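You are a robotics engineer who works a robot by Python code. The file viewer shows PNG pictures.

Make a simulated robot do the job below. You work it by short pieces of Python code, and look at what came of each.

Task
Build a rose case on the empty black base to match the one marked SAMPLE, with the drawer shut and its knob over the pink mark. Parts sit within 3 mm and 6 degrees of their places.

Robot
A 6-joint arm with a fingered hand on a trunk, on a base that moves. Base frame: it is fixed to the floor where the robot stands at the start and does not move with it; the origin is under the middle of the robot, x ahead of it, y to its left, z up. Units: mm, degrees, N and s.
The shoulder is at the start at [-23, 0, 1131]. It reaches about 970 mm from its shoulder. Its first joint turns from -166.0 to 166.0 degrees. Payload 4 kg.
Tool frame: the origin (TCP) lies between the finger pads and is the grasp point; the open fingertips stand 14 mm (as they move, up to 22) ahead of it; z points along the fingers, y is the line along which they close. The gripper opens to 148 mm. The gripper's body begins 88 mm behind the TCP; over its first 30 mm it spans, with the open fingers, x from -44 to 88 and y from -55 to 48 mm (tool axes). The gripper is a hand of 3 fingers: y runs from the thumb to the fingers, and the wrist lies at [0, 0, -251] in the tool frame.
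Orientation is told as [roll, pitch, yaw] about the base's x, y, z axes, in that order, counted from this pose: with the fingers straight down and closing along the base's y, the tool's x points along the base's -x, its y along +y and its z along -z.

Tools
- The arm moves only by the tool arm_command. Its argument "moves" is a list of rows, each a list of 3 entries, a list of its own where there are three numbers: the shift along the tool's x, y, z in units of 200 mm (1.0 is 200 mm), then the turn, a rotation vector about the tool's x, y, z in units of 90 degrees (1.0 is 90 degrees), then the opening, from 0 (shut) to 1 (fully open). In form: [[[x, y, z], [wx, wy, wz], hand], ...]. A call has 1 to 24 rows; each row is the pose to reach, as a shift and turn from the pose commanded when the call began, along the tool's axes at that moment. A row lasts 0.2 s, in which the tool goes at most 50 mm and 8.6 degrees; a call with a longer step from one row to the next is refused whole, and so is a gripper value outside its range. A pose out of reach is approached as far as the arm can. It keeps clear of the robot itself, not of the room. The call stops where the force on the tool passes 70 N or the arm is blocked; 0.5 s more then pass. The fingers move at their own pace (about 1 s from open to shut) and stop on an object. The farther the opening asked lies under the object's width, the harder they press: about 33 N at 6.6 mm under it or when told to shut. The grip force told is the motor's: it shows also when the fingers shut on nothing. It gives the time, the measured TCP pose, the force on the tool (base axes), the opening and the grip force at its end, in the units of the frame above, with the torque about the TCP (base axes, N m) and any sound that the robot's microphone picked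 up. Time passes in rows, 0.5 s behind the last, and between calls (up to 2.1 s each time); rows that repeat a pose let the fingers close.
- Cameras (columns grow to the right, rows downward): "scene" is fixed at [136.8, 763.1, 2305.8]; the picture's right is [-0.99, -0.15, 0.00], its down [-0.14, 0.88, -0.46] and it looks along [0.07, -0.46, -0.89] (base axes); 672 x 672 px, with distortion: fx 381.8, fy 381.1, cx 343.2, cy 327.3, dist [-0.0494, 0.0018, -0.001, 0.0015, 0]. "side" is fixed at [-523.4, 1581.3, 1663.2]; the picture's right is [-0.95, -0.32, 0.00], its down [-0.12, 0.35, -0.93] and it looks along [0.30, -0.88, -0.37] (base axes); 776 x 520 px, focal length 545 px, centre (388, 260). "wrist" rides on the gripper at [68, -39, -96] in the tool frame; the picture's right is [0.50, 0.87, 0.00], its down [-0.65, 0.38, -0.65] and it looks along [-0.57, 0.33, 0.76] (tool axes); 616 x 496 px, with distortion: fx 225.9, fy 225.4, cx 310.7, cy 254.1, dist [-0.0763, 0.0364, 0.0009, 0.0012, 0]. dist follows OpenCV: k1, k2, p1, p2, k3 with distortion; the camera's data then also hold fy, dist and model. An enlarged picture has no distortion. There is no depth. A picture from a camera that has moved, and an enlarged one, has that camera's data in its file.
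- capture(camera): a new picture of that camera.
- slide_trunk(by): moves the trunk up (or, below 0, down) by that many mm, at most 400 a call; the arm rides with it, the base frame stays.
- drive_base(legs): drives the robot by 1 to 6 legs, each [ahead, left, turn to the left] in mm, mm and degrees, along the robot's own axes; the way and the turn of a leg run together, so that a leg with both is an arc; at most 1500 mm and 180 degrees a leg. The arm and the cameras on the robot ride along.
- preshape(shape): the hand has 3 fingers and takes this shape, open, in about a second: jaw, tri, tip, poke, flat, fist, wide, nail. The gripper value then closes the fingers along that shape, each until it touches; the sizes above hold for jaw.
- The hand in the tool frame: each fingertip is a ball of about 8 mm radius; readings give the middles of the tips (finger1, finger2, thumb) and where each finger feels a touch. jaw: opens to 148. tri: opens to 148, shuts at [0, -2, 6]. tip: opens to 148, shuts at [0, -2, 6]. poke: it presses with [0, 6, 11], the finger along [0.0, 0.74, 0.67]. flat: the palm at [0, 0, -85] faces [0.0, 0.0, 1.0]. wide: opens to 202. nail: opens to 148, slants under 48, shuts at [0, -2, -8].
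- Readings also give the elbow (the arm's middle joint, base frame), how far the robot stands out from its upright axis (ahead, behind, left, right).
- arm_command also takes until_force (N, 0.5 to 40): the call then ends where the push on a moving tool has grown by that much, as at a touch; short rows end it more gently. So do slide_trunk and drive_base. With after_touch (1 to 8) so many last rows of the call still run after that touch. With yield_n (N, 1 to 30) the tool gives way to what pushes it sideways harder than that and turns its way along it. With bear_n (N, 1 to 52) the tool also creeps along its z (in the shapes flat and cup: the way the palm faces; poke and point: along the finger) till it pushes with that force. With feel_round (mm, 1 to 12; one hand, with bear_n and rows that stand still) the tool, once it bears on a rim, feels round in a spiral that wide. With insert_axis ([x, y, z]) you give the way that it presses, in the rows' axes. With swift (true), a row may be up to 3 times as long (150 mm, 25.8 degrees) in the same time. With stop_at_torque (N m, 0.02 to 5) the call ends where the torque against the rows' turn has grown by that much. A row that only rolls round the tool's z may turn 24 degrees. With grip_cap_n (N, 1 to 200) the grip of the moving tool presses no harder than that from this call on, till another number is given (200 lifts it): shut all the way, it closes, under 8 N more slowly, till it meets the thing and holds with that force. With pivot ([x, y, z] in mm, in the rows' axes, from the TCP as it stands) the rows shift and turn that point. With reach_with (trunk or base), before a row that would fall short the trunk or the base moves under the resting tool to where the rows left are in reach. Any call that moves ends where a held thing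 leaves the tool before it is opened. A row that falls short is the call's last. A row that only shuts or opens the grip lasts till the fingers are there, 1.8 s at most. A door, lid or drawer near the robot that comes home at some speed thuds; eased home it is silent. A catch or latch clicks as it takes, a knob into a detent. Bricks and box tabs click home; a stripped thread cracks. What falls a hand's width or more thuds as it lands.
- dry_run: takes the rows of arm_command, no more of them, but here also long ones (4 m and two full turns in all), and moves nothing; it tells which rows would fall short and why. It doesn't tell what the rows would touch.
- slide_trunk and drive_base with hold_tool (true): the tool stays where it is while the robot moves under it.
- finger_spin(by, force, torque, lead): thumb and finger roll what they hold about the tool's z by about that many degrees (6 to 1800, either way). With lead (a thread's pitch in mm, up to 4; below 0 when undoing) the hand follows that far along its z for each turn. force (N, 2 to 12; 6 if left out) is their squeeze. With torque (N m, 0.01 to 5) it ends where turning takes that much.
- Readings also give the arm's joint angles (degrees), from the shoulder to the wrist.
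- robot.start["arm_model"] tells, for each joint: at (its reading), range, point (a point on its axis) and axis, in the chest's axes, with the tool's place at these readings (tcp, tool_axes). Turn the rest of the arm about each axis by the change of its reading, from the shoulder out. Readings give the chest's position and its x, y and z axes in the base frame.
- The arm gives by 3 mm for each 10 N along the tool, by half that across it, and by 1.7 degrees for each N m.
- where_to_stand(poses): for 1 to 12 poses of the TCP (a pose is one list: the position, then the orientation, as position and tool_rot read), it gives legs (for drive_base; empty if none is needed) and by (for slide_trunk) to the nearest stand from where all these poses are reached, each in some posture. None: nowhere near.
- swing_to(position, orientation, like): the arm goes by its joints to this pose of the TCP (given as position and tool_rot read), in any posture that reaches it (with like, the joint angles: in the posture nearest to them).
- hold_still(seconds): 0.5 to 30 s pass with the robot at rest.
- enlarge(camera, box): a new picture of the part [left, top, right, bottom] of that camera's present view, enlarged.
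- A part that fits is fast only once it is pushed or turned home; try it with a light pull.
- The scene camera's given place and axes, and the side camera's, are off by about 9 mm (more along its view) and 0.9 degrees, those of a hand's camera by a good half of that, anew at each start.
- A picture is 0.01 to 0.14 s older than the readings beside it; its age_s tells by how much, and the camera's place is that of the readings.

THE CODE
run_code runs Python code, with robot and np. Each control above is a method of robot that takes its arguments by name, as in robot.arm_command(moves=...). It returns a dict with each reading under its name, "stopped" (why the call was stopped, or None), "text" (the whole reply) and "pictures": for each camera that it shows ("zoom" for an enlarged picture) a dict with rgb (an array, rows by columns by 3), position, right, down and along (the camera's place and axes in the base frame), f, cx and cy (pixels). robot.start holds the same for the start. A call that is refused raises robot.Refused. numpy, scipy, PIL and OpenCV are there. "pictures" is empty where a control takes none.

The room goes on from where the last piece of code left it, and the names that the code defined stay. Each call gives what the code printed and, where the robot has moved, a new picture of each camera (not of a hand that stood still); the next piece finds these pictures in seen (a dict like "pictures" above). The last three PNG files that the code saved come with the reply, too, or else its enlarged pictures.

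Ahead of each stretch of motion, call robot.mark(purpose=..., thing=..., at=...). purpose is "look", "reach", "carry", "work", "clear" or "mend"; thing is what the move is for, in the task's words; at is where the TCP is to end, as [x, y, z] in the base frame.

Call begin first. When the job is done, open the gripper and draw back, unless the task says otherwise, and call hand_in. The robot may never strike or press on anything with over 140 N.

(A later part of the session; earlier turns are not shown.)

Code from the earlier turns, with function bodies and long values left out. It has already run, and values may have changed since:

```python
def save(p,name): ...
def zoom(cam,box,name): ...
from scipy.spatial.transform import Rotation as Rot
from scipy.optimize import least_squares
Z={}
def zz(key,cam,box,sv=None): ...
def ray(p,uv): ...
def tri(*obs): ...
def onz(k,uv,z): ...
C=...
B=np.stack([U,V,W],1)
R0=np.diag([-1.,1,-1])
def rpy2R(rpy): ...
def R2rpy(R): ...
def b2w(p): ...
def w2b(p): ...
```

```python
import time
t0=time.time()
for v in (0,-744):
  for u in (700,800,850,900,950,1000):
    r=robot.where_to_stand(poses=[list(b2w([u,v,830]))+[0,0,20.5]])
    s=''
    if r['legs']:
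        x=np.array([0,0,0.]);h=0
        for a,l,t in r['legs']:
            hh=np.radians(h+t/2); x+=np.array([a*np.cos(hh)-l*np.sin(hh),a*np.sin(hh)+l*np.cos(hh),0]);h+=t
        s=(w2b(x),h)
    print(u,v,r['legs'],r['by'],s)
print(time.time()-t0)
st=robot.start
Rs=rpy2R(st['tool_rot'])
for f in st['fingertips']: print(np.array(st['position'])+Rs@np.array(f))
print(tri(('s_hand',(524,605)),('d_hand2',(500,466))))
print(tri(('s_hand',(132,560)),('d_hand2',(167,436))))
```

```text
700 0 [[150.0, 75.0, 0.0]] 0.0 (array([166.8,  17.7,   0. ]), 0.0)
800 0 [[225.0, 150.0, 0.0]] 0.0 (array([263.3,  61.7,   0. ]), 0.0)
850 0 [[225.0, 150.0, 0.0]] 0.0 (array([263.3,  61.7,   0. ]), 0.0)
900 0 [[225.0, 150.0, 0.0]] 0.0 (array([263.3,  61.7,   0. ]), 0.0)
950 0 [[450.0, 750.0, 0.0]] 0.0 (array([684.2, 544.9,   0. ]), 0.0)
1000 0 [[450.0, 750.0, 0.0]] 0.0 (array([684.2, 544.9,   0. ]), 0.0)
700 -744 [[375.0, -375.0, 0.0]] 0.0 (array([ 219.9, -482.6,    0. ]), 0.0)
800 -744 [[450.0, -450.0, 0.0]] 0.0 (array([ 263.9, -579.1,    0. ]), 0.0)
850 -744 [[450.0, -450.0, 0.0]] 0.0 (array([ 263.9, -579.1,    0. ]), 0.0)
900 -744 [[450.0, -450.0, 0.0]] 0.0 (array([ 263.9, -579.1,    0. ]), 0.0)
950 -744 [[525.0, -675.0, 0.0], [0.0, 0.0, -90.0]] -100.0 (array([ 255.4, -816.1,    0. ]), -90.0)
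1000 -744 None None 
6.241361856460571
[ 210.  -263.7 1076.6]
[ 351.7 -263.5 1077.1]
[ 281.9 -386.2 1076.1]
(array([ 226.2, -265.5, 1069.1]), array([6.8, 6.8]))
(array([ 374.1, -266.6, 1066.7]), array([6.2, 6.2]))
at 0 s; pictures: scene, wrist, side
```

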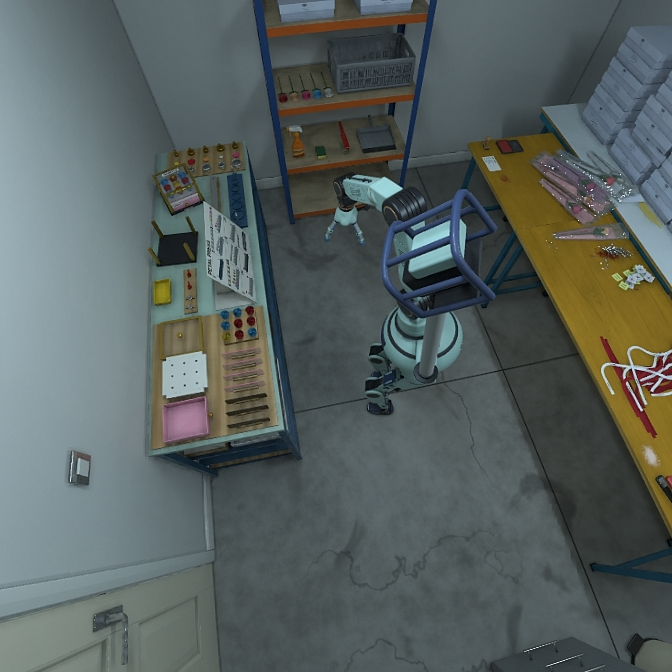

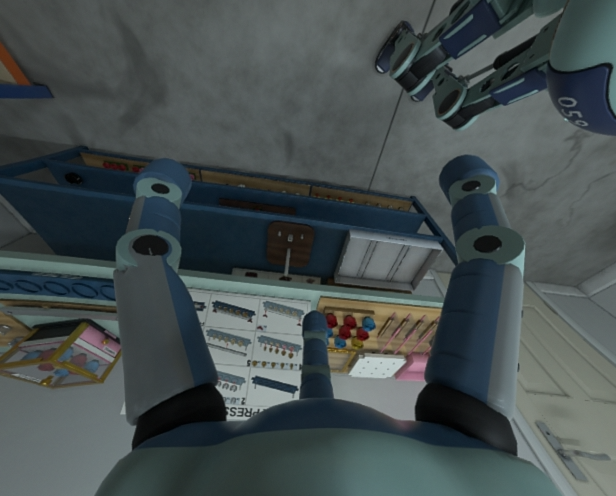

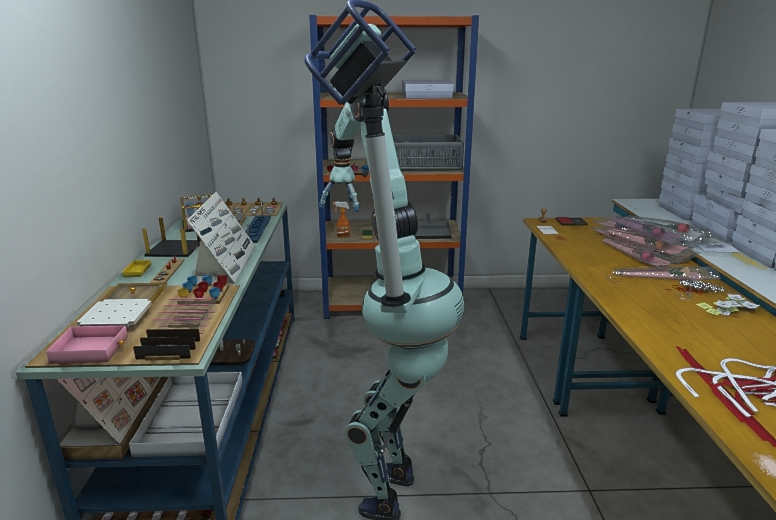

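```python
C['h_c'].append(('w0_a',(289,362)));C['h_nl'].append(('w0_a',(319,386)));C['h_nr'].append(('w0_a',(359,343)));C['h_fl'].append(('w0_a',(221,380)));C['h_fr'].append(('w0_a',(255,335)))
C['board_fr'].append(('w0_a',(62,65)));C['cl1_l'].append(('w0_a',(306,298)));C['cl1_r'].append(('w0_a',(383,196)))
C['dr_fl'].append(('w0_a',(372,411)));C['dr_fr'].append(('w0_a',(441,298)))
C['samp_knob'].append(('w0_c',(98,440)));C['samp_lid_nl'].append(('w0_c',(454,454)))
C['samp_dknob']=[('s_sample',(415,474)),('w0_c',(471,181))]
C['samp_mark_l']=[('s_sample',(384,521)),('w0_c',(527,163))]
C['samp_mark_r']=[('s_sample',(473,486)),('w0_c',(456,117))]
C['tip1']=[('s_hand',(524,605)),('d_hand2',(500,466))]
C['tip2']=[('s_hand',(132,560)),('d_hand2',(167,436))]
anch={'tip1':np.array([210,-263.7,1076.6]),'tip2':np.array([351.7,-263.5,1077.1])}
def camR(p): return np.stack([p['right'],p['down'],p['along']],1)
def corr(p,c):
    q=dict(p); R=camR(p); u_,s_,vt=np.linalg.svd(R); R=u_@vt
    R2=R@Rot.from_rotvec(np.radians(c[3:])).as_matrix()
    q['position']=np.array(p['position'])+R@c[:3]; q['right'],q['down'],q['along']=R2.T
    return q
def proj(p,X):
    d=(np.atleast_2d(X)-p['position'])@camR(p)
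    return np.stack([p['cx']+p['f']*d[:,0]/d[:,2],p['cy']+p['f']*d[:,1]/d[:,2]],1)
names=list(C)
ci={'s':0,'d':1,'w':2}
def res(x):
    cs=x[:18].reshape(3,6); X=dict(zip(names,x[18:].reshape(-1,3))); r=[]
    cc={k:corr(p,cs[ci[k[0]]]) for k,p in Z.items()}
    for n in names:
        for k,uv in C[n]: r+=list((proj(cc[k],X[n])[0]-uv)/(4 if n.startswith('tip') else 2))
    for n,a in anch.items(): r+=list((X[n]-a)/1.)
    for i,s in enumerate([1,1,.55]): r+=list(cs[i,:3]/(np.array([6,6,10])*s))+list(cs[i,3:]/(.55*s))
    for g in (['base_nl','base_nr'],['post_nl','post_nr','post_fl'],['dr_nl','dr_nr','dr_fr','dr_fl'],['h_c','h_nl','h_nr','h_fl','h_fr'],['cl4_l','cl4_r','cl1_l','cl1_r'],['board_fr','board_nr'],['card_top_n','card_top_f'],['lid_fl','lid_fr']):
        zs=np.array([X[n][2] for n in g]); r+=list((zs-zs.mean())/0.3)
    return np.array(r)
x0=np.concatenate([np.zeros(18)]+[tri(*C[n])[0] for n in names])
sol=least_squares(res,x0,loss='soft_l1')
cs=sol.x[:18].reshape(3,6); np.set_printoptions(precision=2);print(cs,sol.cost);np.set_printoptions(precision=1)
X=dict(zip(names,sol.x[18:].reshape(-1,3)))
d=X['board_nr']-X['board_fr'];print(np.degrees(np.arctan2(-d[0],d[1])))
for n in names: print(n,w2b(X[n]),[np.round(proj(corr(Z[k],cs[ci[k[0]]]),X[n])[0]-uv,1).tolist() for k,uv in C[n]])
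```

```text
[[-1.9  -2.73 12.02 -0.07  0.5  -0.01]
 [ 8.52  1.01  0.05  0.28  0.38  0.01]
 [-1.43 -2.53 -4.61  0.16 -0.29  0.25]] 37.33315618283139
20.475971294804328
base_nl [1053.3 -625.4  788.6] [[-0.0, 0.0], [0.1, -0.1]]
base_nr [ 857.1 -611.6  788.6] [[-0.7, 0.3], [1.3, -0.1]]
post_nl [1040.4 -635.8  903.8] [[0.6, -0.3], [-1.2, 0.1]]
post_nr [ 873.1 -624.1  903.8] [[1.1, -0.5], [-2.6, 0.2]]
post_fl [1028.4 -806.6  903.8] [[-0.5, 0.3], [0.9, -0.1]]
dr_nl [998.8 257.  825.4] [[-0.0, -0.4], [-0.1, 1.3]]
dr_nr [829.9 254.  825.4] [[0.3, 0.1], [-0.4, -0.9]]
dr_fr [832.7 106.5 825.3] [[-0.5, -0.6], [0.8, 0.7], [1.9, 39.8]]
dr_fl [1000.9  110.4  825.4] [[0.4, 0.1], [-0.7, 0.4], [-1.4, -1.1]]
dr_nrb [829.7 254.3 785.8] [[-0.1, 0.1], [0.3, -0.0]]
dr_nlb [1000.1  256.8  785.9] [[0.4, -0.2], [-0.8, -0.0]]
h_c [913.5  -7.9 821. ] [[-0.2, 0.3], [0.5, -0.1], [-0.3, -0.4]]
h_nl [963.7  41.9 821. ] [[-0.1, 0.2], [0.2, -0.6], [0.1, 0.2]]
h_nr [863.8  41.8 821. ] [[-0.4, -0.1], [0.5, 0.2], [0.5, -0.3]]
h_fl [963.8 -58.1 821. ] [[-0.3, -0.1], [0.3, 0.0], [0.6, -0.4]]
h_fr [863.7 -58.1 821. ] [[-0.0, -0.0], [-0.0, 0.1], [-0.0, -0.1]]
lidknob [ 933.5 -199.1  819.5] [[0.5, -0.3], [-1.1, 0.0]]
lid_fl [1025.4 -291.   797.1] [[0.9, -0.3], [-2.7, -0.6]]
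lid_fr [ 841.6 -291.1  797.1] [[-0.8, 0.2], [2.3, 0.5]]
blk_l [752.2 241.5 830. ] [[0.1, -0.1], [-0.2, 0.0]]
blk_r [593.4 241.6 830.6] [[-0.4, 0.2], [0.7, -0.1]]
cl4_l [748.5  91.8 838.9] [[-0.2, 0.4], [0.5, -1.1]]
cl4_r [598.3  92.2 839. ] [[-0.3, 0.2], [0.6, -0.2]]
cl1_l [748.7 -58.2 839. ] [[-0.1, 0.4], [-0.2, -0.7], [-0.4, -2.5]]
cl1_r [598.2 -58.3 838.9] [[-0.1, 0.0], [-0.1, -0.4], [0.2, -0.2]]
board_fr [ 562.9 -293.3  783.2] [[-0.1, 0.6], [2.0, 0.9], [-1.1, 1.7]]
board_nr [563.1 265.9 783.2] [[-0.4, 0.5], [0.3, -0.4]]
rblock_nr [ 598.9 -125.2  797.4] [[0.1, -0.0], [-0.2, 0.0]]
card_top_n [ 737.8 -313.5 1043.5] [[1.0, -1.1], [-0.6, 0.9]]
card_top_f [ 737.1 -733.3 1043.4] [[1.8, -0.1], [-0.9, -0.9]]
card_bot_n [ 586.6 -314.6  785.5] [[1.3, -0.6], [-2.0, 0.3]]
samp_knob [  924.5 -1076.1   930.4] [[-0.2, 1.4], [-0.1, -0.4], [-0.7, 0.0]]
samp_lid_nl [ 980.2 -959.   911.6] [[-0.6, 4.5], [1.0, -0.1], [-1.3, 0.4]]
samp_lid_fl [ 1042.4 -1135.8   907.8] [[-0.3, 0.2], [0.6, -0.1]]
samp_dknob [ 890.4 -978.6  813.3] [[-0.0, 0.5], [-0.3, 0.1]]
samp_mark_l [ 914.8 -975.1  789.9] [[0.0, -2.2], [1.2, -0.4]]
samp_mark_r [ 867.7 -990.7  790.6] [[0.0, -2.3], [1.2, -0.4]]
tip1 [ 103.7 -320.4 1076.8] [[-1.4, -1.0], [-2.6, 2.8]]
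tip2 [ 238.3 -369.9 1077. ] [[5.8, -2.5], [1.7, 0.5]]
at 0 s; pictures: none, as the robot has not moved
```

```python
CS={'scene':cs[0].copy(),'side':cs[1].copy(),'wrist':cs[2].copy()}
CAM={'s':'scene','d':'side','w':'wrist'}
def cz(k): return corr(Z[k],CS[CAM[k[0]]])
def tric(*obs): 
    x,e=tri(*[(cz(k),uv) for k,uv in obs]); return x,e
p=zz('d_shelf','side',[130,230,330,520],'z1.png')
p=zz('s_shelf','scene',[200,380,320,500],'z2.png')
p=zz('s_shelf2','scene',[215,130,335,400],'z3.png')
print('knee',tric(('d_body',(277,371)),('s_body',(180,568))))
print('toe',tric(('d_body',(280,503)),('s_body',(155,622))))
```

```text
knee (array([ 61.8, 140.8, 379.8]), array([0., 0.]))
toe (array([ 74.6, 105.5,  -5.3]), array([1.8, 1.8]))
at 0 s; pictures: z1.png, z2.png, z3.png
```

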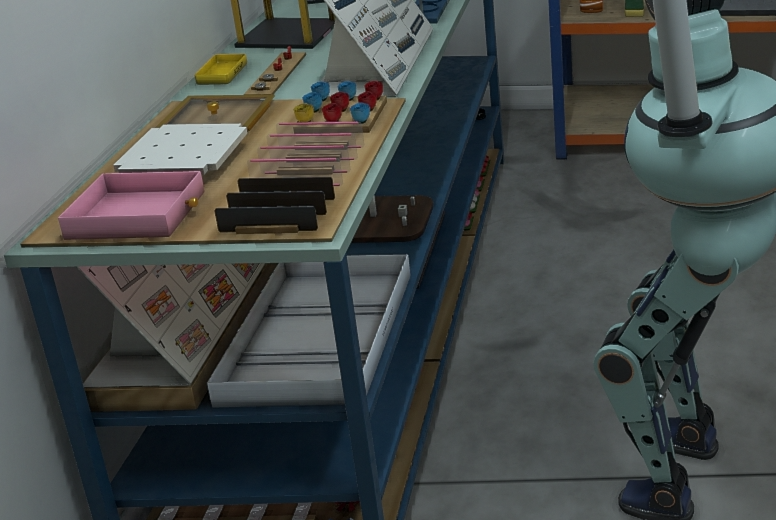

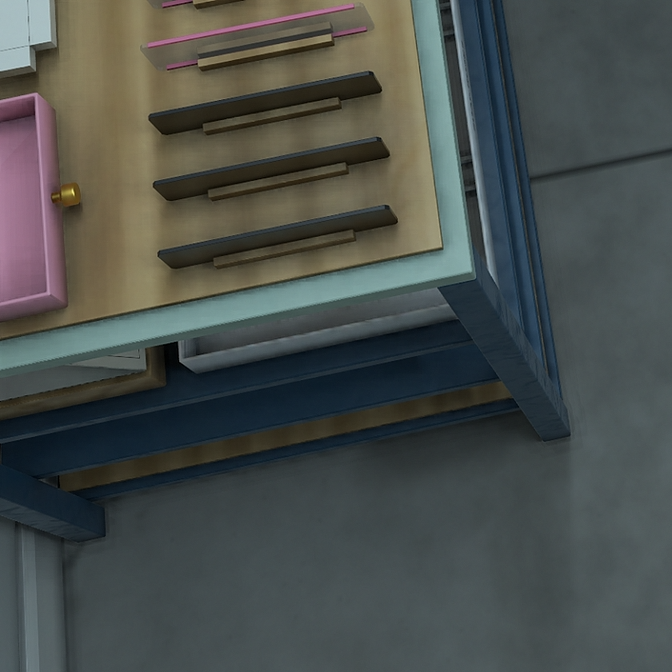

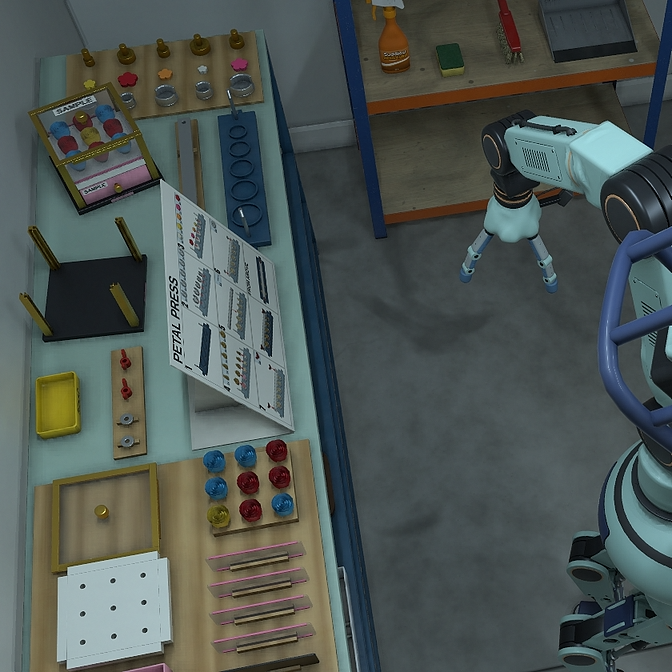

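```python
x,e=tric(('d_shelf',(341,249)),('s_shelf',(474,271)));print('table corner',w2b(x),e)
print('leg foot',w2b(onz(cz('s_shelf'),(570,433),0)))
x,e=tric(('d_shelf',(4,254)),('s_all',(38,672)));print(w2b(onz(cz('d_shelf'),(4,254),780)))
print('far corner',w2b(onz(cz('s_shelf2'),(264,30),780)),w2b(onz(cz('s_shelf2'),(40,57),780)))
for uv in [(383,654),(534,627)]: print('card stand',w2b(onz(cz('s_mid'),uv,781)))
for uv in [(152,546),(210,538),(217,620),(153,631)]: print('scrap',w2b(onz(cz('s_mid'),uv,805)))
print('scrap top',[w2b(tric(('s_mid',a),('d_all',b))[0]) for a,b in [((153,630),(304,225)),((211,539),(373,199))]])
print('wing',w2b(tric(('s_mid',(281,507)),('d_base',(358,435)))[0]),w2b(tric(('s_mid',(283,551)),('d_base',(324,472)))[0]))
AM=robot.start['arm_model']
def fk_chest(q):
    # returns list of (R,t) per joint in chest frame
    R=np.eye(3);t=np.zeros(3);out=[]
    for i in range(7):
        a=np.array(AM['axis'][i]);p=np.array(AM['point'][i])
        if np.linalg.norm(a)>0:
            Ri=Rot.from_rotvec(a/np.linalg.norm(a)*np.radians(q[i]-AM['at'][i])).as_matrix()
            t=R@(p-Ri@p)+t;R=R@Ri
        out.append((R.copy(),t.copy()))
    return out
TA=np.array(AM['tool_axes']).T
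def fk(q,chest):
    cp,cR=chest;o=fk_chest(q);R,t=o[-1]
    return cp+cR@(R@np.array(AM['tcp'])+t), cR@R@TA,o
def chest_of(r): return np.array(r['chest position']),np.array(r['chest axes']).T
print(fk(st['joint angles'],chest_of(st))[:2])
def chest_at(u,v,dz=0,head=20.5):
    Rz=Rot.from_euler('z',head,degrees=True).as_matrix();cp,cR=chest_of(st)
    return b2w([u,v,0])+Rz@(cp+[0,0,dz]),Rz@cR
def ik(p,R,chest,q0):
    idx=[0,1,3,4,5,6]
    def f(x):
        q=np.zeros(7);q[idx]=x;pp,RR,_=fk(q,chest)
        return np.concatenate([pp-p,200*Rot.from_matrix(RR@R.T).as_rotvec()])
    s=least_squares(f,np.array(q0,float)[idx]);q=np.zeros(7);q[idx]=s.x
    return q,np.linalg.norm(s.fun)
def Rb(psi,pitch=0,roll=0): return B@rpy2R([roll,pitch,psi])
for (u0,v0),p,psi in [((385,-330),(673,242,825),0),((385,-330),(955,-632,830),-4),((385,-330),(955,-632,955),-4),((385,-430),(673,192,825),0),((385,-430),(944,-798,955),-4),((385,-600),(1033,-721,965),-94),((385,-540),(1033,-721,965),-94),((385,-540),(673,92,835),0),((385,-540),(933,-199,815),0)]:
    q,e=ik(b2w(p),Rb(psi),chest_at(u0,v0),[0,50,0,50,0,70,-90-psi]);print((u0,v0),p,q,round(e,1))
```

```text
table corner [543.5 286.4 776.7] [0.3 0.3]
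leg foot [543.1 285.    0. ]
[1077.4  289.2  780. ]
far corner [  542.9 -1484.5   780. ] [ 1078.4 -1490.1   780. ]
card stand [ 779.4 -315.3  781. ]
card stand [ 588.8 -317.   781. ]
scrap [1057.  -522.7  805. ]
scrap [ 983.7 -520.6  805. ]
scrap [ 974.7 -391.5  805. ]
scrap [1052.9 -391.   805. ]
scrap top [array([1050.4, -391.1,  807.6]), array([ 985.7, -522. ,  800.3])]
wing [ 892.2 -550.2  807.6] [ 891.1 -478.   808.6]
(array([ 281.8, -305.5, 1083.1]), array([[-1., -0.,  0.],
       [-0.,  1., -0.],
       [-0., -0., -1.]]))
(385, -330) (673, 242, 825) [-61.2  61.1   0.   63.   -8.   52.6 -24.2] 0.0
(385, -330) (955, -632, 830) [  26.9   60.     0.    57.9    4.    55.6 -114.9] 0.0
(385, -330) (955, -632, 955) [  27.5   49.8    0.    56.9    3.6   66.9 -114.8] 0.0
(385, -430) (673, 192, 825) [-63.1  70.7   0.   42.9  -7.2  63.4 -23.8] 0.0
(385, -430) (944, -798, 955) [  32.9   55.5    0.    46.1    4.1   72.3 -120. ] 0.0
(385, -600) (1033, -721, 965) [10.4 52.3  0.  48.9  1.4 71.7 -6.8] 0.0
(385, -540) (1033, -721, 965) [ 15.4  56.    0.   41.7   2.   75.3 -11.8] 0.0
(385, -540) (673, 92, 835) [-63.6  72.4   0.   37.5  -7.1  67.  -23.8] 0.0
(385, -540) (933, -199, 815) [-30.7  61.9   0.   57.3  -4.5  54.7 -56.8] 0.0
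at 0 s; pictures: none, as the robot has not moved
```

```python
for uv in [(65,560),(67,660),(38,660),(22,600)]: print('skirting',uv,w2b(onz(cz('s_shelf'),uv,0)),w2b(onz(cz('s_shelf'),uv,90)))
p=zz('s_wall','scene',[160,450,260,580],'z1.png')
p=zz('s_sw','scene',[55,440,115,500],'z2.png')
p=zz('d_arm','side',[300,70,450,200],'z3.png')
from scipy.interpolate import PchipInterpolator
S={'r':robot.start}
def upd(r):
    S['r']=r; return r
def cur():
    r=S['r']; return np.array(r['position'],float),rpy2R(r['tool_rot'])
def show(r=None):
    r=r or S['r'];p,R=np.array(r['position']),rpy2R(r['tool_rot'])
    print('t',r['t'],'stop',r['stopped'],'| bench',w2b(p),'rpy',np.round(R2rpy(B.T@R),2).tolist(),'| F',w2b(r['wrist_force']),'T',np.round(w2b(r['torque']),2).tolist(),'| grip',r['grip_width'],r['finger_force'],'| q',r['joint angles'])
    ex={k:v for k,v in r.items() if k not in robot.start}
    if ex: print('   ',ex)
S['g']=1.0
def mkrows(poses):
    p0,Rc=cur();rows=[]
    for p,R,g in poses:
        rows.append([list(map(float,Rc.T@(p-p0)/200)),list(map(float,Rot.from_matrix(Rc.T@R).as_rotvec()/(np.pi/2))),float(np.clip(g,0,1))])
    return rows
def plan(wps,step=45,astep=8.0,blend=0,n=None,ease=True):
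    # wps: (bench position, world rotation or None, opening mm or None); corners rounded by blend mm
    p0,Rc=cur();ps=[p0];Rs=[Rc];gs=[S['g']]
    for w in wps:
        ps.append(b2w(w[0]));Rs.append(w[1] if len(w)>1 and w[1] is not None else Rs[-1]);gs.append(w[2]/148 if len(w)>2 and w[2] is not None else gs[-1])
    D=[];
    for i in range(len(ps)-1):
        rv=Rot.from_matrix(Rs[i].T@Rs[i+1]).as_rotvec();L=np.linalg.norm(ps[i+1]-ps[i]);m=max(2,int(max(L,np.degrees(np.linalg.norm(rv))*step/astep)))
        for s in np.arange(m)/m: D.append(np.concatenate([ps[i]+s*(ps[i+1]-ps[i]),Rot.from_matrix(Rs[i]@Rot.from_rotvec(s*rv).as_matrix()).as_quat(),[gs[i]+s*(gs[i+1]-gs[i])]]))
    D.append(np.concatenate([ps[-1],Rot.from_matrix(Rs[-1]).as_quat(),[gs[-1]]]));D=np.array(D)
    for i in range(1,len(D)):
        if D[i,3:7]@D[i-1,3:7]<0: D[i,3:7]*=-1
    if blend>0:
        E=D.copy()
        for i in range(len(D)):
            h=int(min(blend,i,len(D)-1-i));E[i]=D[i-h:i+h+1].mean(0)
        D=E
    rr=Rot.from_quat(D[:,3:7]);dl=np.maximum(np.linalg.norm(np.diff(D[:,:3],axis=0),axis=1)/step,np.degrees((rr[:-1].inv()*rr[1:]).magnitude())/astep)+1e-9
    c=np.concatenate([[0],np.cumsum(dl)]);T=c[-1]
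    N=n or max(1,int(np.ceil(T+(1.2 if ease and T>0.6 else 0))))
    w=np.ones(N)
    if ease and N>=3: w[0]=0.5;w[-1]=0.35
    if ease and N==2: w[-1]=0.6
    s=np.cumsum(w)/w.sum()*T;out=[]
    for si in s:
        d=np.array([np.interp(si,c,D[:,j]) for j in range(8)]);out.append((d[:3],Rot.from_quat(d[3:7]).as_matrix(),d[7]))
    return out
def run(poses,**kw):
    while poses:
        part,poses=poses[:24],poses[24:]
        r=upd(robot.arm_command(moves=mkrows(part),**kw));S['g']=part[-1][2]
        if r['stopped']: break
    show(r);return r
def go(wps,step=45,astep=8.0,blend=0,n=None,ease=True,**kw): return run(plan(wps,step,astep,blend,n,ease),**kw)
def dry(poses):
    r=robot.dry_run(moves=mkrows(poses[:24]));print(r['text'])
def mark(purpose,thing,at): robot.mark(purpose=purpose,thing=thing,at=[float(a) for a in b2w(at)])
def stand():
    x,y,h=S['r']['robot x, y, heading'];return w2b([x,y,0])[:2],h
def leg_to(u,v,head=20.5):
    x,y,h=S['r']['robot x, y, heading'];d=b2w([u,v,0])-[x,y,0];t=head-h;a=np.radians(h+t/2)
    k=1 if abs(t)<1e-3 else np.radians(t/2)/np.sin(np.radians(t/2))
    return [float(k*(d[0]*np.cos(a)+d[1]*np.sin(a))),float(k*(-d[0]*np.sin(a)+d[1]*np.cos(a))),float(t)]
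print(leg_to(385,-330))
pl=plan([(w2b([420,0,1060]),rpy2R([0,0,0]),90),(w2b([285,470,1010]),rpy2R([0,0,0]),34)],blend=150)
print(len(pl));dry(pl)
```

```text
skirting (65, 560) [1069.9  302.6    0. ] [1043.5  316.5   90. ]
skirting (67, 660) [1072.3  397.6    0. ] [1045.7  407.9   90. ]
skirting (38, 660) [1100.8  391.7    0. ] [1073.1  402.2   90. ]
skirting (22, 600) [1114.4  332.    -0. ] [1086.3  344.8   90. ]
[440.48449940350207, -259.3196386917905, 20.7]
20
every row is in reach
fingertips at the last pose, as now bent (base frame): [[215.0, 511.0, 1006.0], [357.0, 511.0, 1006.0], [286.0, 388.0, 1006.0]]
at 0 s; pictures: scene, wrist, side, z1.png, z2.png, z3.png
```

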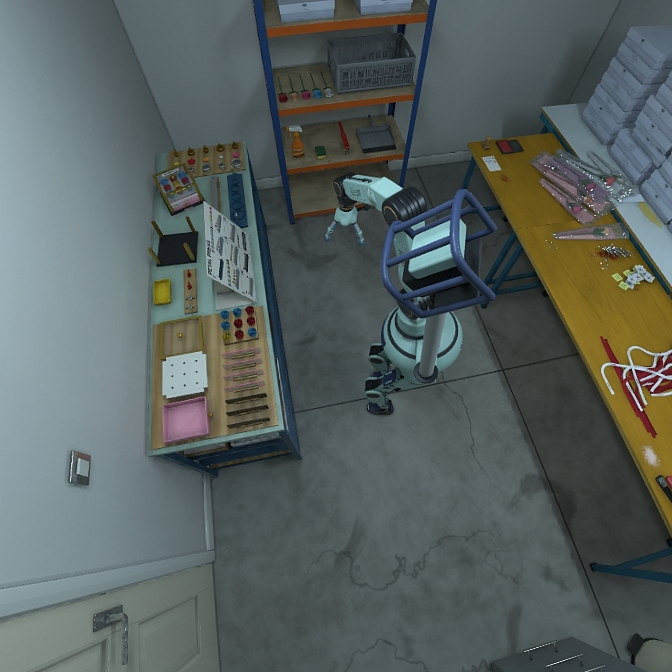

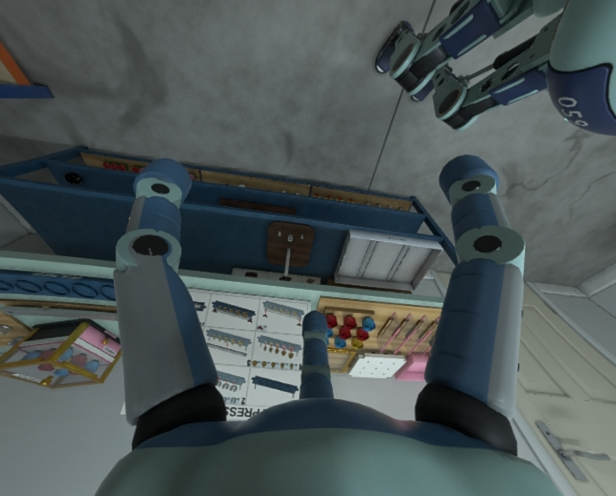

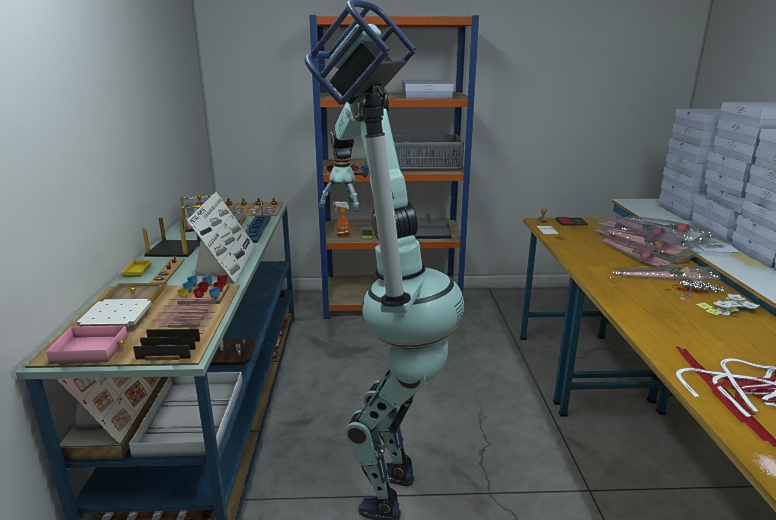

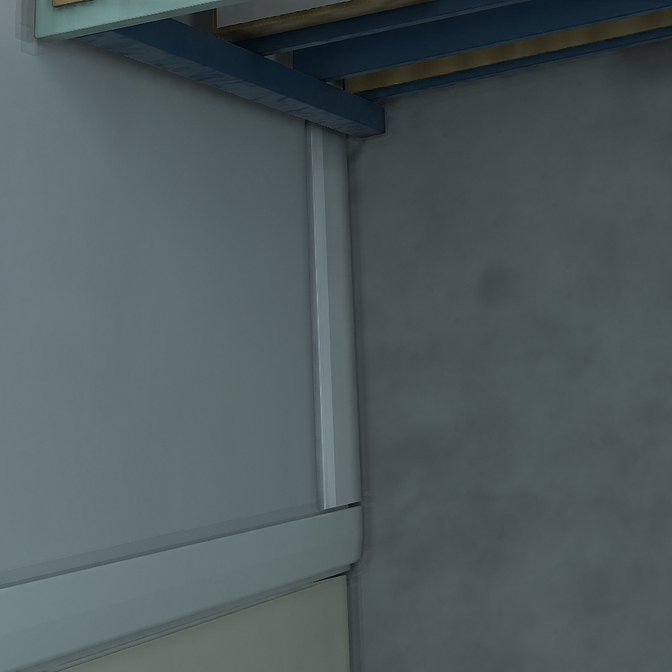

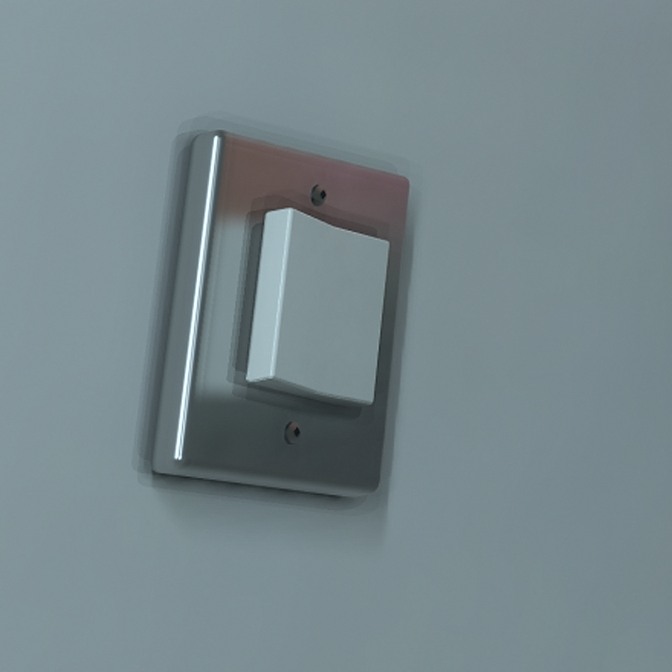

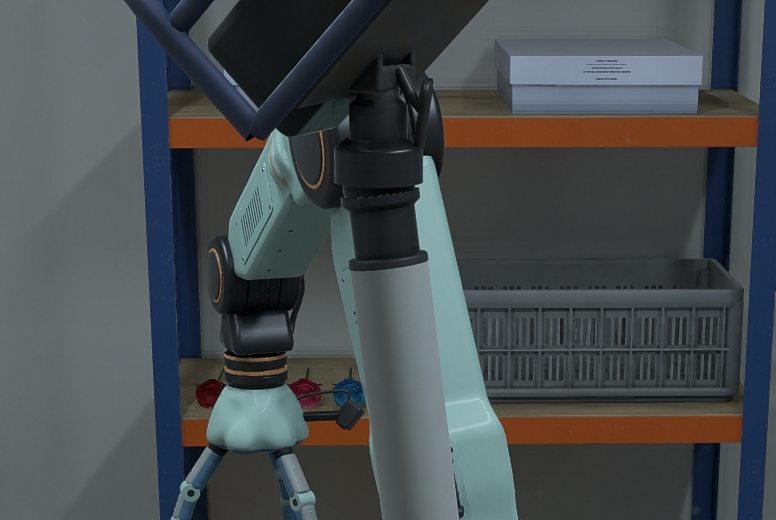

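```python
mark('reach','black panel',[670,140,1010])
r=run(pl)
print(r['stands out'],r['chest position'],r['trunk travel left (down, up)'])
r=upd(robot.drive_base(legs=[leg_to(382,-335)]));show();print(stand(),r['stands out'],r['chest position'],r['chest axes'],r['fingertips']);print(r['text'])
```

```text
t 4.5 stop None | bench [ 431.4  339.5 1011.1] rpy [-0.2, 0.0, -20.5] | F [ 0.3 -0.5 -0.4] T [0.01, -0.0, 0.01] | grip 32.7 0.0 | q [-58.4, 31.7, 0.0, 86.6, -7.4, 58.2, -27.9]
    {"joints allow a turn about the tool's z of": [200.0, -140.0]}
[346.0, 274.0, 526.0, 260.0] [-52.7, -0.8, 1134.1] [-280.0, 37.0]
t 11.7 stop stopped in leg 1: the robot was blocked (the scanner: something stands in the base's way); the commanded pose is now the measured one | bench [ 602.7  178.3 1010.2] rpy [0.0, 0.0, -4.7] | F [-0.3 -0.8  0.3] T [-0.0, -0.01, 0.02] | grip 33.9 0.1 | q [-58.4, 31.6, 0.0, 86.7, -7.3, 58.0, -28.0]
    {'stops so far': 1, 'stopped in leg 1': "the robot was blocked (the scanner: something stands in the base's way); the commanded pose is now the measured one"}
(array([ 278.7, -266.2]), 15.7) [347.0, 274.0, 526.0, 260.0] [305.1, -162.8, 1135.1] [[0.9546, 0.2698, -0.1263], [-0.2719, 0.9623, 0.0], [0.1215, 0.0343, 0.992]] [[21.9, 13.4, 5.9], [-21.8, 12.8, 5.6], [-0.4, -25.2, 5.4]]
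t: 11.7
position: [502.1, 378.1, 1010.2]
tool_rot: [0.0, 0.0, 15.8]
wrist_force: [0.0, -0.9, 0.3]
torque: [0.0, -0.01, 0.02]
grip_width: 33.9
finger_force: 0.1
shape: jaw
fingertips: [[21.9, 13.4, 5.9], [-21.8, 12.8, 5.6], [-0.4, -25.2, 5.4]]
joint angles: [-58.4, 31.6, 0.0, 86.7, -7.3, 58.0, -28.0]
elbow: [431.5, 77.2, 1411.4]
trunk travel left (down, up): [-280.0, 37.0]
robot x, y, heading: [354.3, -151.7, 15.7]
stands out: [347.0, 274.0, 526.0, 260.0]
chest position: [305.1, -162.8, 1135.1]
chest axes: [[0.9546, 0.2698, -0.1263], [-0.2719, 0.9623, 0.0], [0.1215, 0.0343, 0.992]]
stops so far: 1
stopped in leg 1: the robot was blocked (the scanner: something stands in the base's way); the commanded pose is now the measured one
at 12 s; pictures: scene, wrist, side
```

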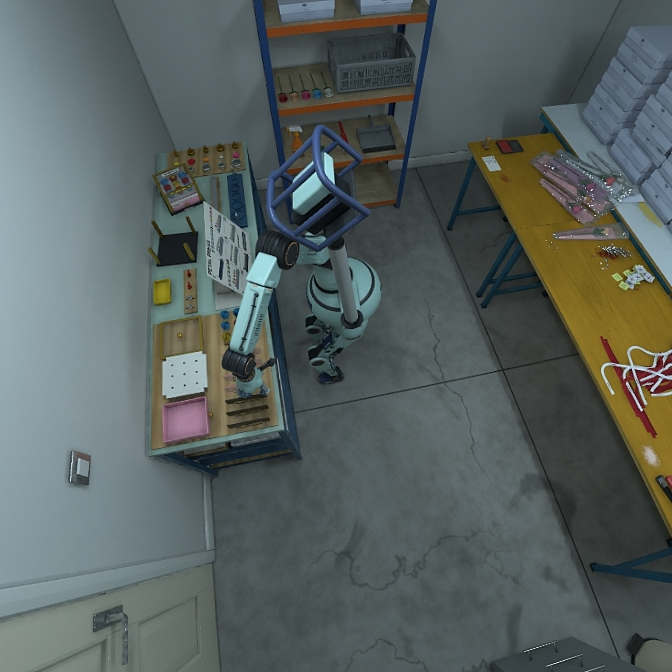

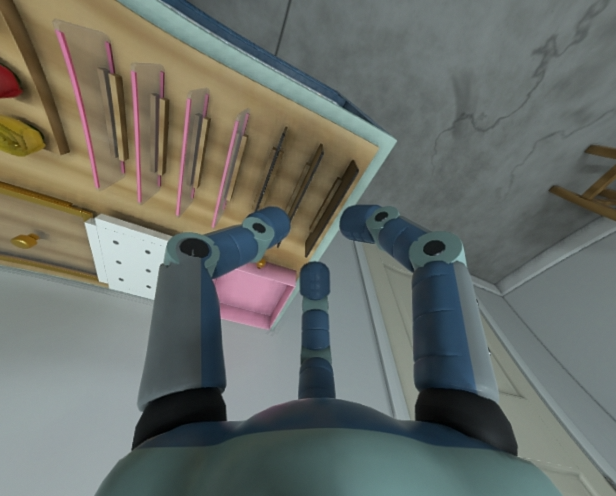

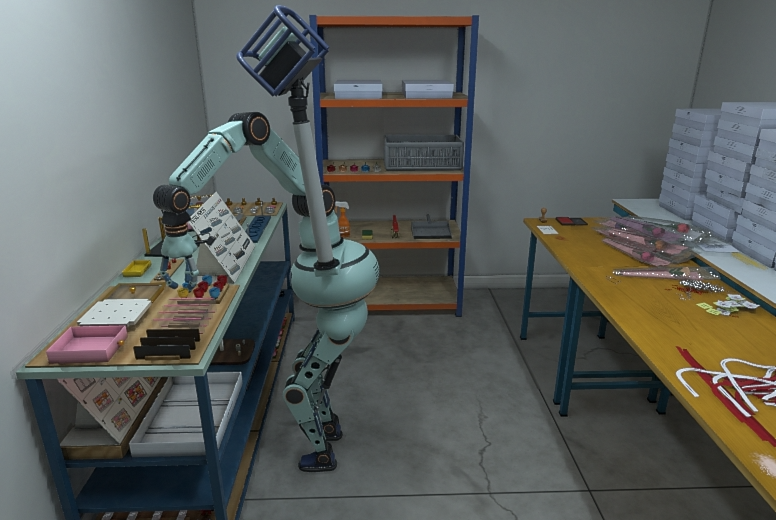

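```python
print(w2b(S['r']['chest position']))
for u in (930,950,970,990,1010,1030,1060,1100):
    r=robot.dry_run(moves=mkrows([(b2w([700,-270,1000]),Rb(-4),.2),(b2w([u,-270,850]),Rb(-4),.2)]));print(u,r['text'].split('fingertips')[0])
```

```text
[ 228.8 -259.3 1135.1]
930 every row is in reach

950 every row is in reach

970 every row is in reach

990 would fall short: row 2 (row 2: the arm is stretched; short by 8.0 mm and 0.0 degrees; no clear posture reaches the last pose from here; it does with the base 100.0 mm ahead and 0.0 to the left; it does with the tool turned by [4.0, -14.0, 0.0] degrees about the base axes; with reach_with the robot looks for a place from which the rows are in reach)

1010 would fall short: row 2 (row 2: the arm is stretched; short by 30.0 mm and 0.0 degrees; no clear posture reaches the last pose from here; it does with the base 100.0 mm ahead and 0.0 to the left; it does with the tool turned by [26.0, -14.0, 0.0] degrees about the base axes; with reach_with the robot looks for a place from which the rows are in reach)

1030 would fall short: row 2 (row 2: the arm is stretched; short by 51.0 mm and 0.0 degrees; no clear posture reaches the last pose from here; it does with the base 200.0 mm ahead and 0.0 to the left; it does with the tool turned by [9.0, -29.0, 0.0] degrees about the base axes; with reach_with the robot looks for a place from which the rows are in reach)

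1060 would fall short: row 2 (row 2: the arm is stretched; short by 84.0 mm and 0.0 degrees; no clear posture reaches the last pose from here; it does with the base 200.0 mm ahead and 0.0 to the left; with reach_with the robot looks for a place from which the rows are in reach)

1100 would fall short: row 2 (row 2: the arm is stretched; short by 125.0 mm and 0.0 degrees; no clear posture reaches the last pose from here; it does with the base 200.0 mm ahead and 0.0 to the left; with reach_with the robot looks for a place from which the rows are in reach)
at 12 s; pictures: scene, wrist, side
```

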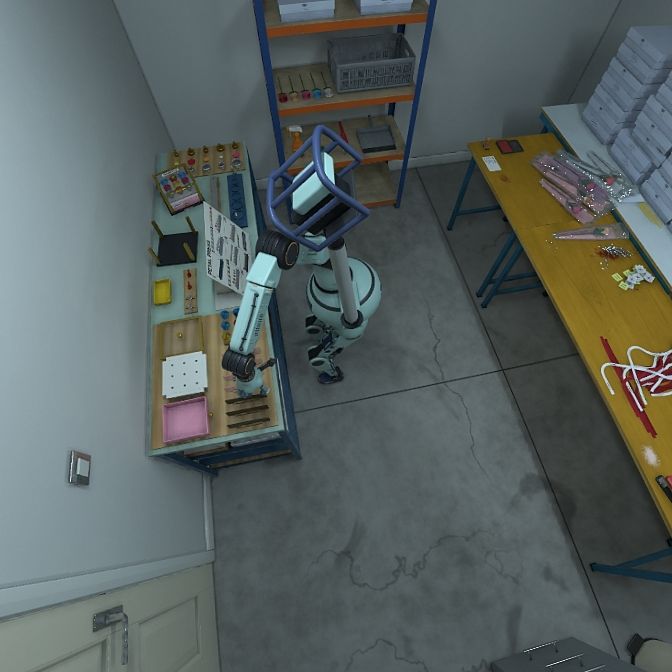

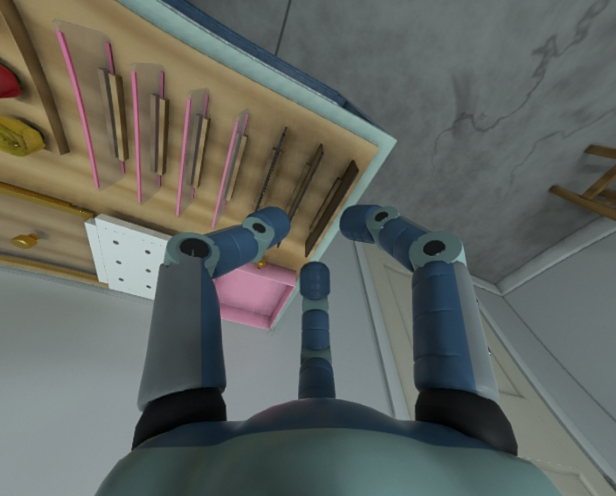

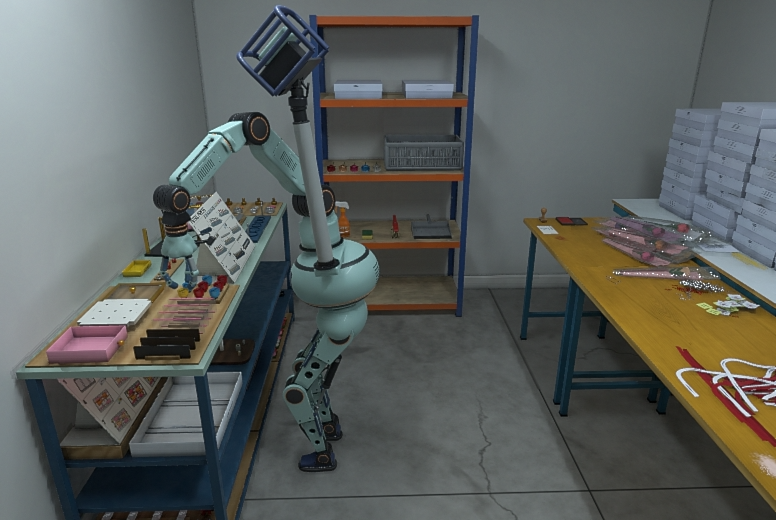

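```python
def wts(poses):
    r=robot.where_to_stand(poses=poses)
    if r['legs'] is None: return None
    x,y,h=S['r']['robot x, y, heading'];x=np.array([x,y,0.])
    for a,l,t in r['legs']:
        hh=np.radians(h+t/2); x+=np.array([a*np.cos(hh)-l*np.sin(hh),a*np.sin(hh)+l*np.cos(hh),0]);h+=t
    return np.round(w2b(x)[:2]).tolist(),round(h-20.5,1),r['by'],r['legs']
t0=time.time()
for v in (-1100,-900,-720,-500,-300):
    for u in (960,975,990,1005,1020,1035):
        o=wts([list(b2w([u,v,860]))+[0,0,-70]]);print(v,u,o)
        if o is None: break
print(time.time()-t0)
```

```text
-1100 960 None
-900 960 None
-720 960 None
-500 960 None
-300 960 None
2.0810413360595703
at 12 s; pictures: scene, wrist, side
```

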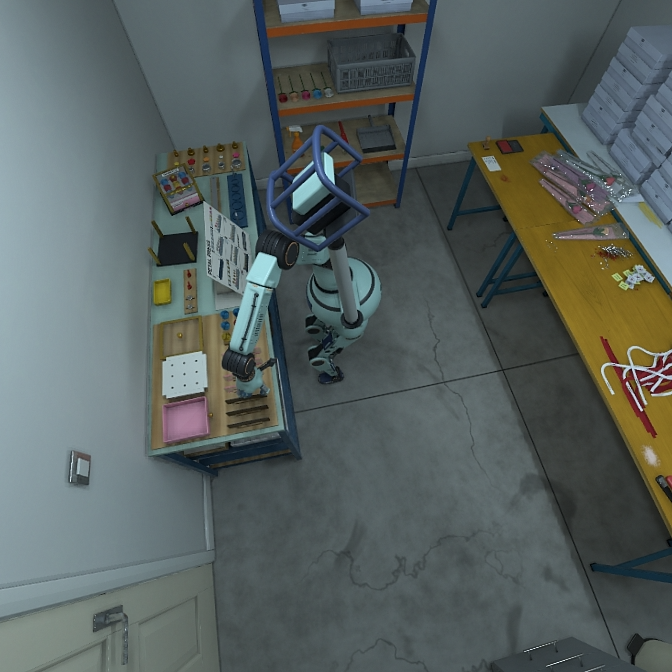

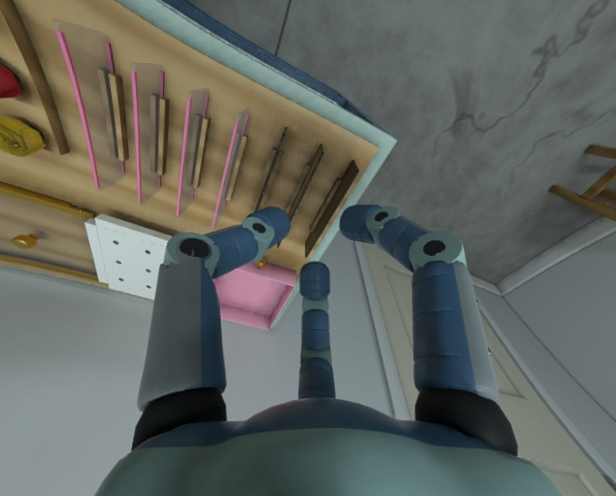

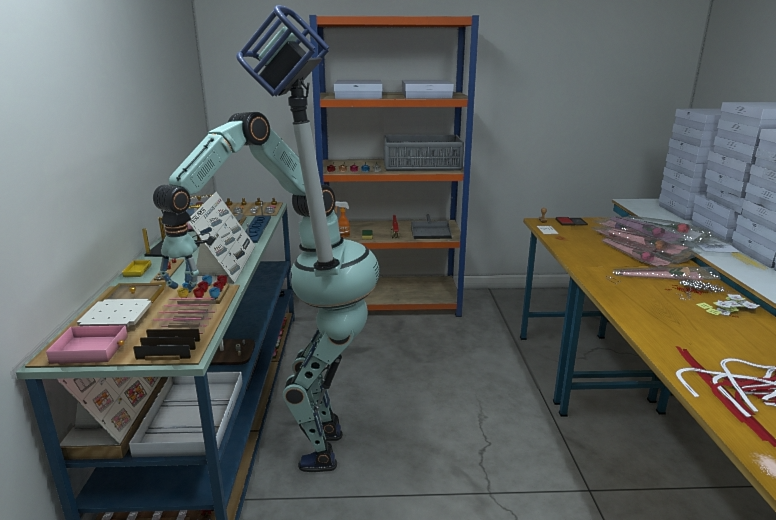

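```python
t0=time.time()
for v in (-1200,-1000,-850,-720,-550,-400,-270):
    for u in (890,910,925,940,955):
        o=wts([list(b2w([u,v,860]))+[0,0,-70]]);print(v,u,o)
        if o is None: break
print(time.time()-t0)
```

```text
-1200 890 ([210.0, -1088.0], 85.2, 0.0, [[0.0, -825.0, 0.0], [0.0, 0.0, 90.0]])
-1200 910 None
-1000 890 ([229.0, -864.0], 55.2, 0.0, [[0.0, -600.0, 0.0], [0.0, 0.0, 60.0]])
-1000 910 None
-850 890 ([241.0, -715.0], -4.8, 0.0, [[0.0, -450.0, 0.0]])
-850 910 ([235.0, -789.0], 55.2, 0.0, [[0.0, -525.0, 0.0], [0.0, 0.0, 60.0]])
-850 925 None
-720 890 ([254.0, -565.0], -4.8, 0.0, [[0.0, -300.0, 0.0]])
-720 910 ([247.0, -640.0], 10.2, 0.0, [[0.0, -375.0, 0.0], [0.0, 0.0, 15.0]])
-720 925 ([254.0, -565.0], 85.2, 0.0, [[0.0, -300.0, 0.0], [0.0, 0.0, 90.0]])
-720 940 None
-550 890 ([260.0, -490.0], -4.8, 0.0, [[0.0, -225.0, 0.0]])
-550 910 ([260.0, -490.0], -4.8, 0.0, [[0.0, -225.0, 0.0]])
-550 925 ([260.0, -490.0], 25.2, 0.0, [[0.0, -225.0, 0.0], [0.0, 0.0, 30.0]])
-550 940 ([260.0, -490.0], 85.2, 0.0, [[0.0, -225.0, 0.0], [0.0, 0.0, 90.0]])
-550 955 None
-400 890 ([279.0, -266.0], -4.8, 0.0, [])
-400 910 ([279.0, -266.0], -4.8, 0.0, [])
-400 925 ([279.0, -266.0], -4.8, 0.0, [])
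-400 940 ([260.0, -490.0], -94.8, 0.0, [[0.0, -225.0, 0.0], [0.0, 0.0, -90.0]])
-400 955 None
-270 890 ([279.0, -266.0], -4.8, 0.0, [])
-270 910 ([279.0, -266.0], -4.8, 0.0, [])
-270 925 ([279.0, -266.0], -4.8, 0.0, [])
-270 940 ([279.0, -266.0], -4.8, 0.0, [])
-270 955 None
13.064623832702637
at 12 s; pictures: scene, wrist, side
```

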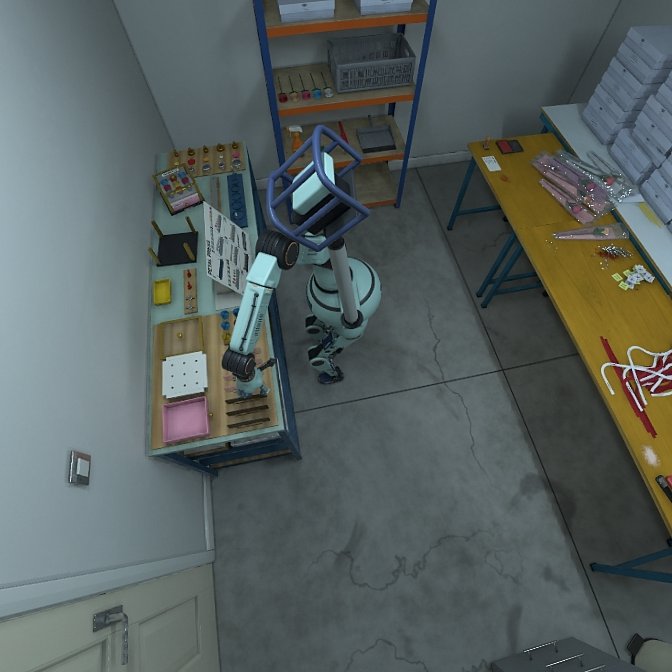

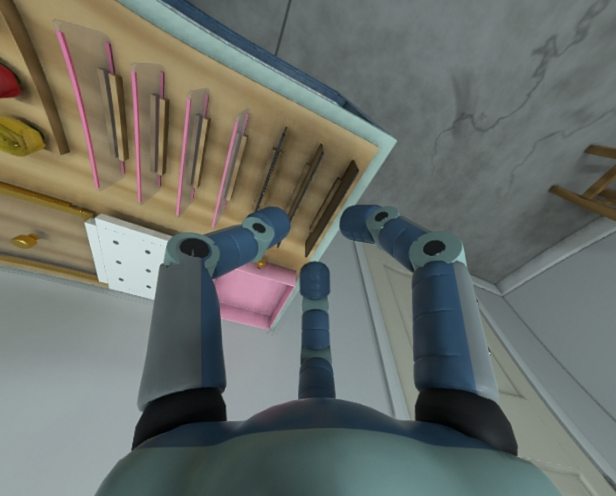

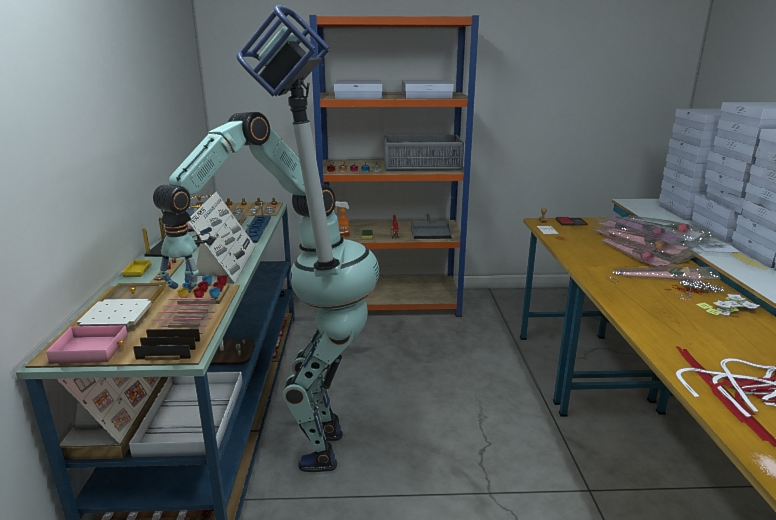

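```python
x,y,h=S['r']['robot x, y, heading'];O=np.array([x,y,0.])
def rf(a,d,z): return O+[d*np.cos(np.radians(h+a)),d*np.sin(np.radians(h+a)),z]
def Rr(y): return rpy2R([0,0,h+y])
for a in (-90,-135):
  for d in (715,735,750,765,790):
    r=robot.dry_run(moves=mkrows([(rf(0,450,1000),Rr(-30),.2),(rf(-50,450,1000),Rr(-90),.2),(rf(a,500,950),Rr(a-40),.2),(rf(a,d,860),Rr(a-40),.2)]));print(a,d,r['text'].split('fingertips')[0][:260].strip())
```

```text
-90 715 every row is in reach
-90 735 would fall short: row 4 (row 4: the arm is stretched; short by 13.0 mm and 0.0 degrees; no clear posture reaches the last pose from here; it does with the base -71.0 mm ahead and -71.0 to the left; it does with the tool turned by [-14.0, -5.0, 0.0] degrees abo
-90 750 would fall short: row 4 (row 4: the arm is stretched; short by 29.0 mm and 0.0 degrees; no clear posture reaches the last pose from here; it does with the base 0.0 mm ahead and -100.0 to the left; it does with the tool turned by [-28.0, -11.0, 0.0] degrees abo
-90 765 would fall short: row 4 (row 4: the arm is stretched; short by 45.0 mm and 0.0 degrees; no clear posture reaches the last pose from here; it does with the base 0.0 mm ahead and -100.0 to the left; it does with the tool turned by [-28.0, -11.0, 0.0] degrees abo
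-90 790 would fall short: row 4 (row 4: the arm is stretched; short by 71.0 mm and 0.0 degrees; no clear posture reaches the last pose from here; it does with the base -141.0 mm ahead and -141.0 to the left; it does with the tool turned by [-28.0, -11.0, 0.0] degrees
-135 715 every row is in reach
-135 735 every row is in reach
-135 750 would fall short: row 4 (row 4: the arm is stretched; short by 14.0 mm and 0.0 degrees; no clear posture reaches the last pose from here; it does with the base -100.0 mm ahead and 0.0 to the left; it does with the tool turned by [-14.0, 6.0, 0.0] degrees about
-135 765 would fall short: row 4 (row 4: the arm is stretched; short by 30.0 mm and 0.0 degrees; no clear posture reaches the last pose from here; it does with the base -71.0 mm ahead and -71.0 to the left; it does with the tool turned by [-27.0, 12.0, 0.0] degrees abo
-135 790 would fall short: row 4 (row 4: the arm is stretched; short by 56.0 mm and 0.0 degrees; no clear posture reaches the last pose from here; it does with the base -200.0 mm ahead and 0.0 to the left; it does with the tool turned by [-27.0, 12.0, 0.0] degrees abou
at 12 s; pictures: scene, wrist, side
```

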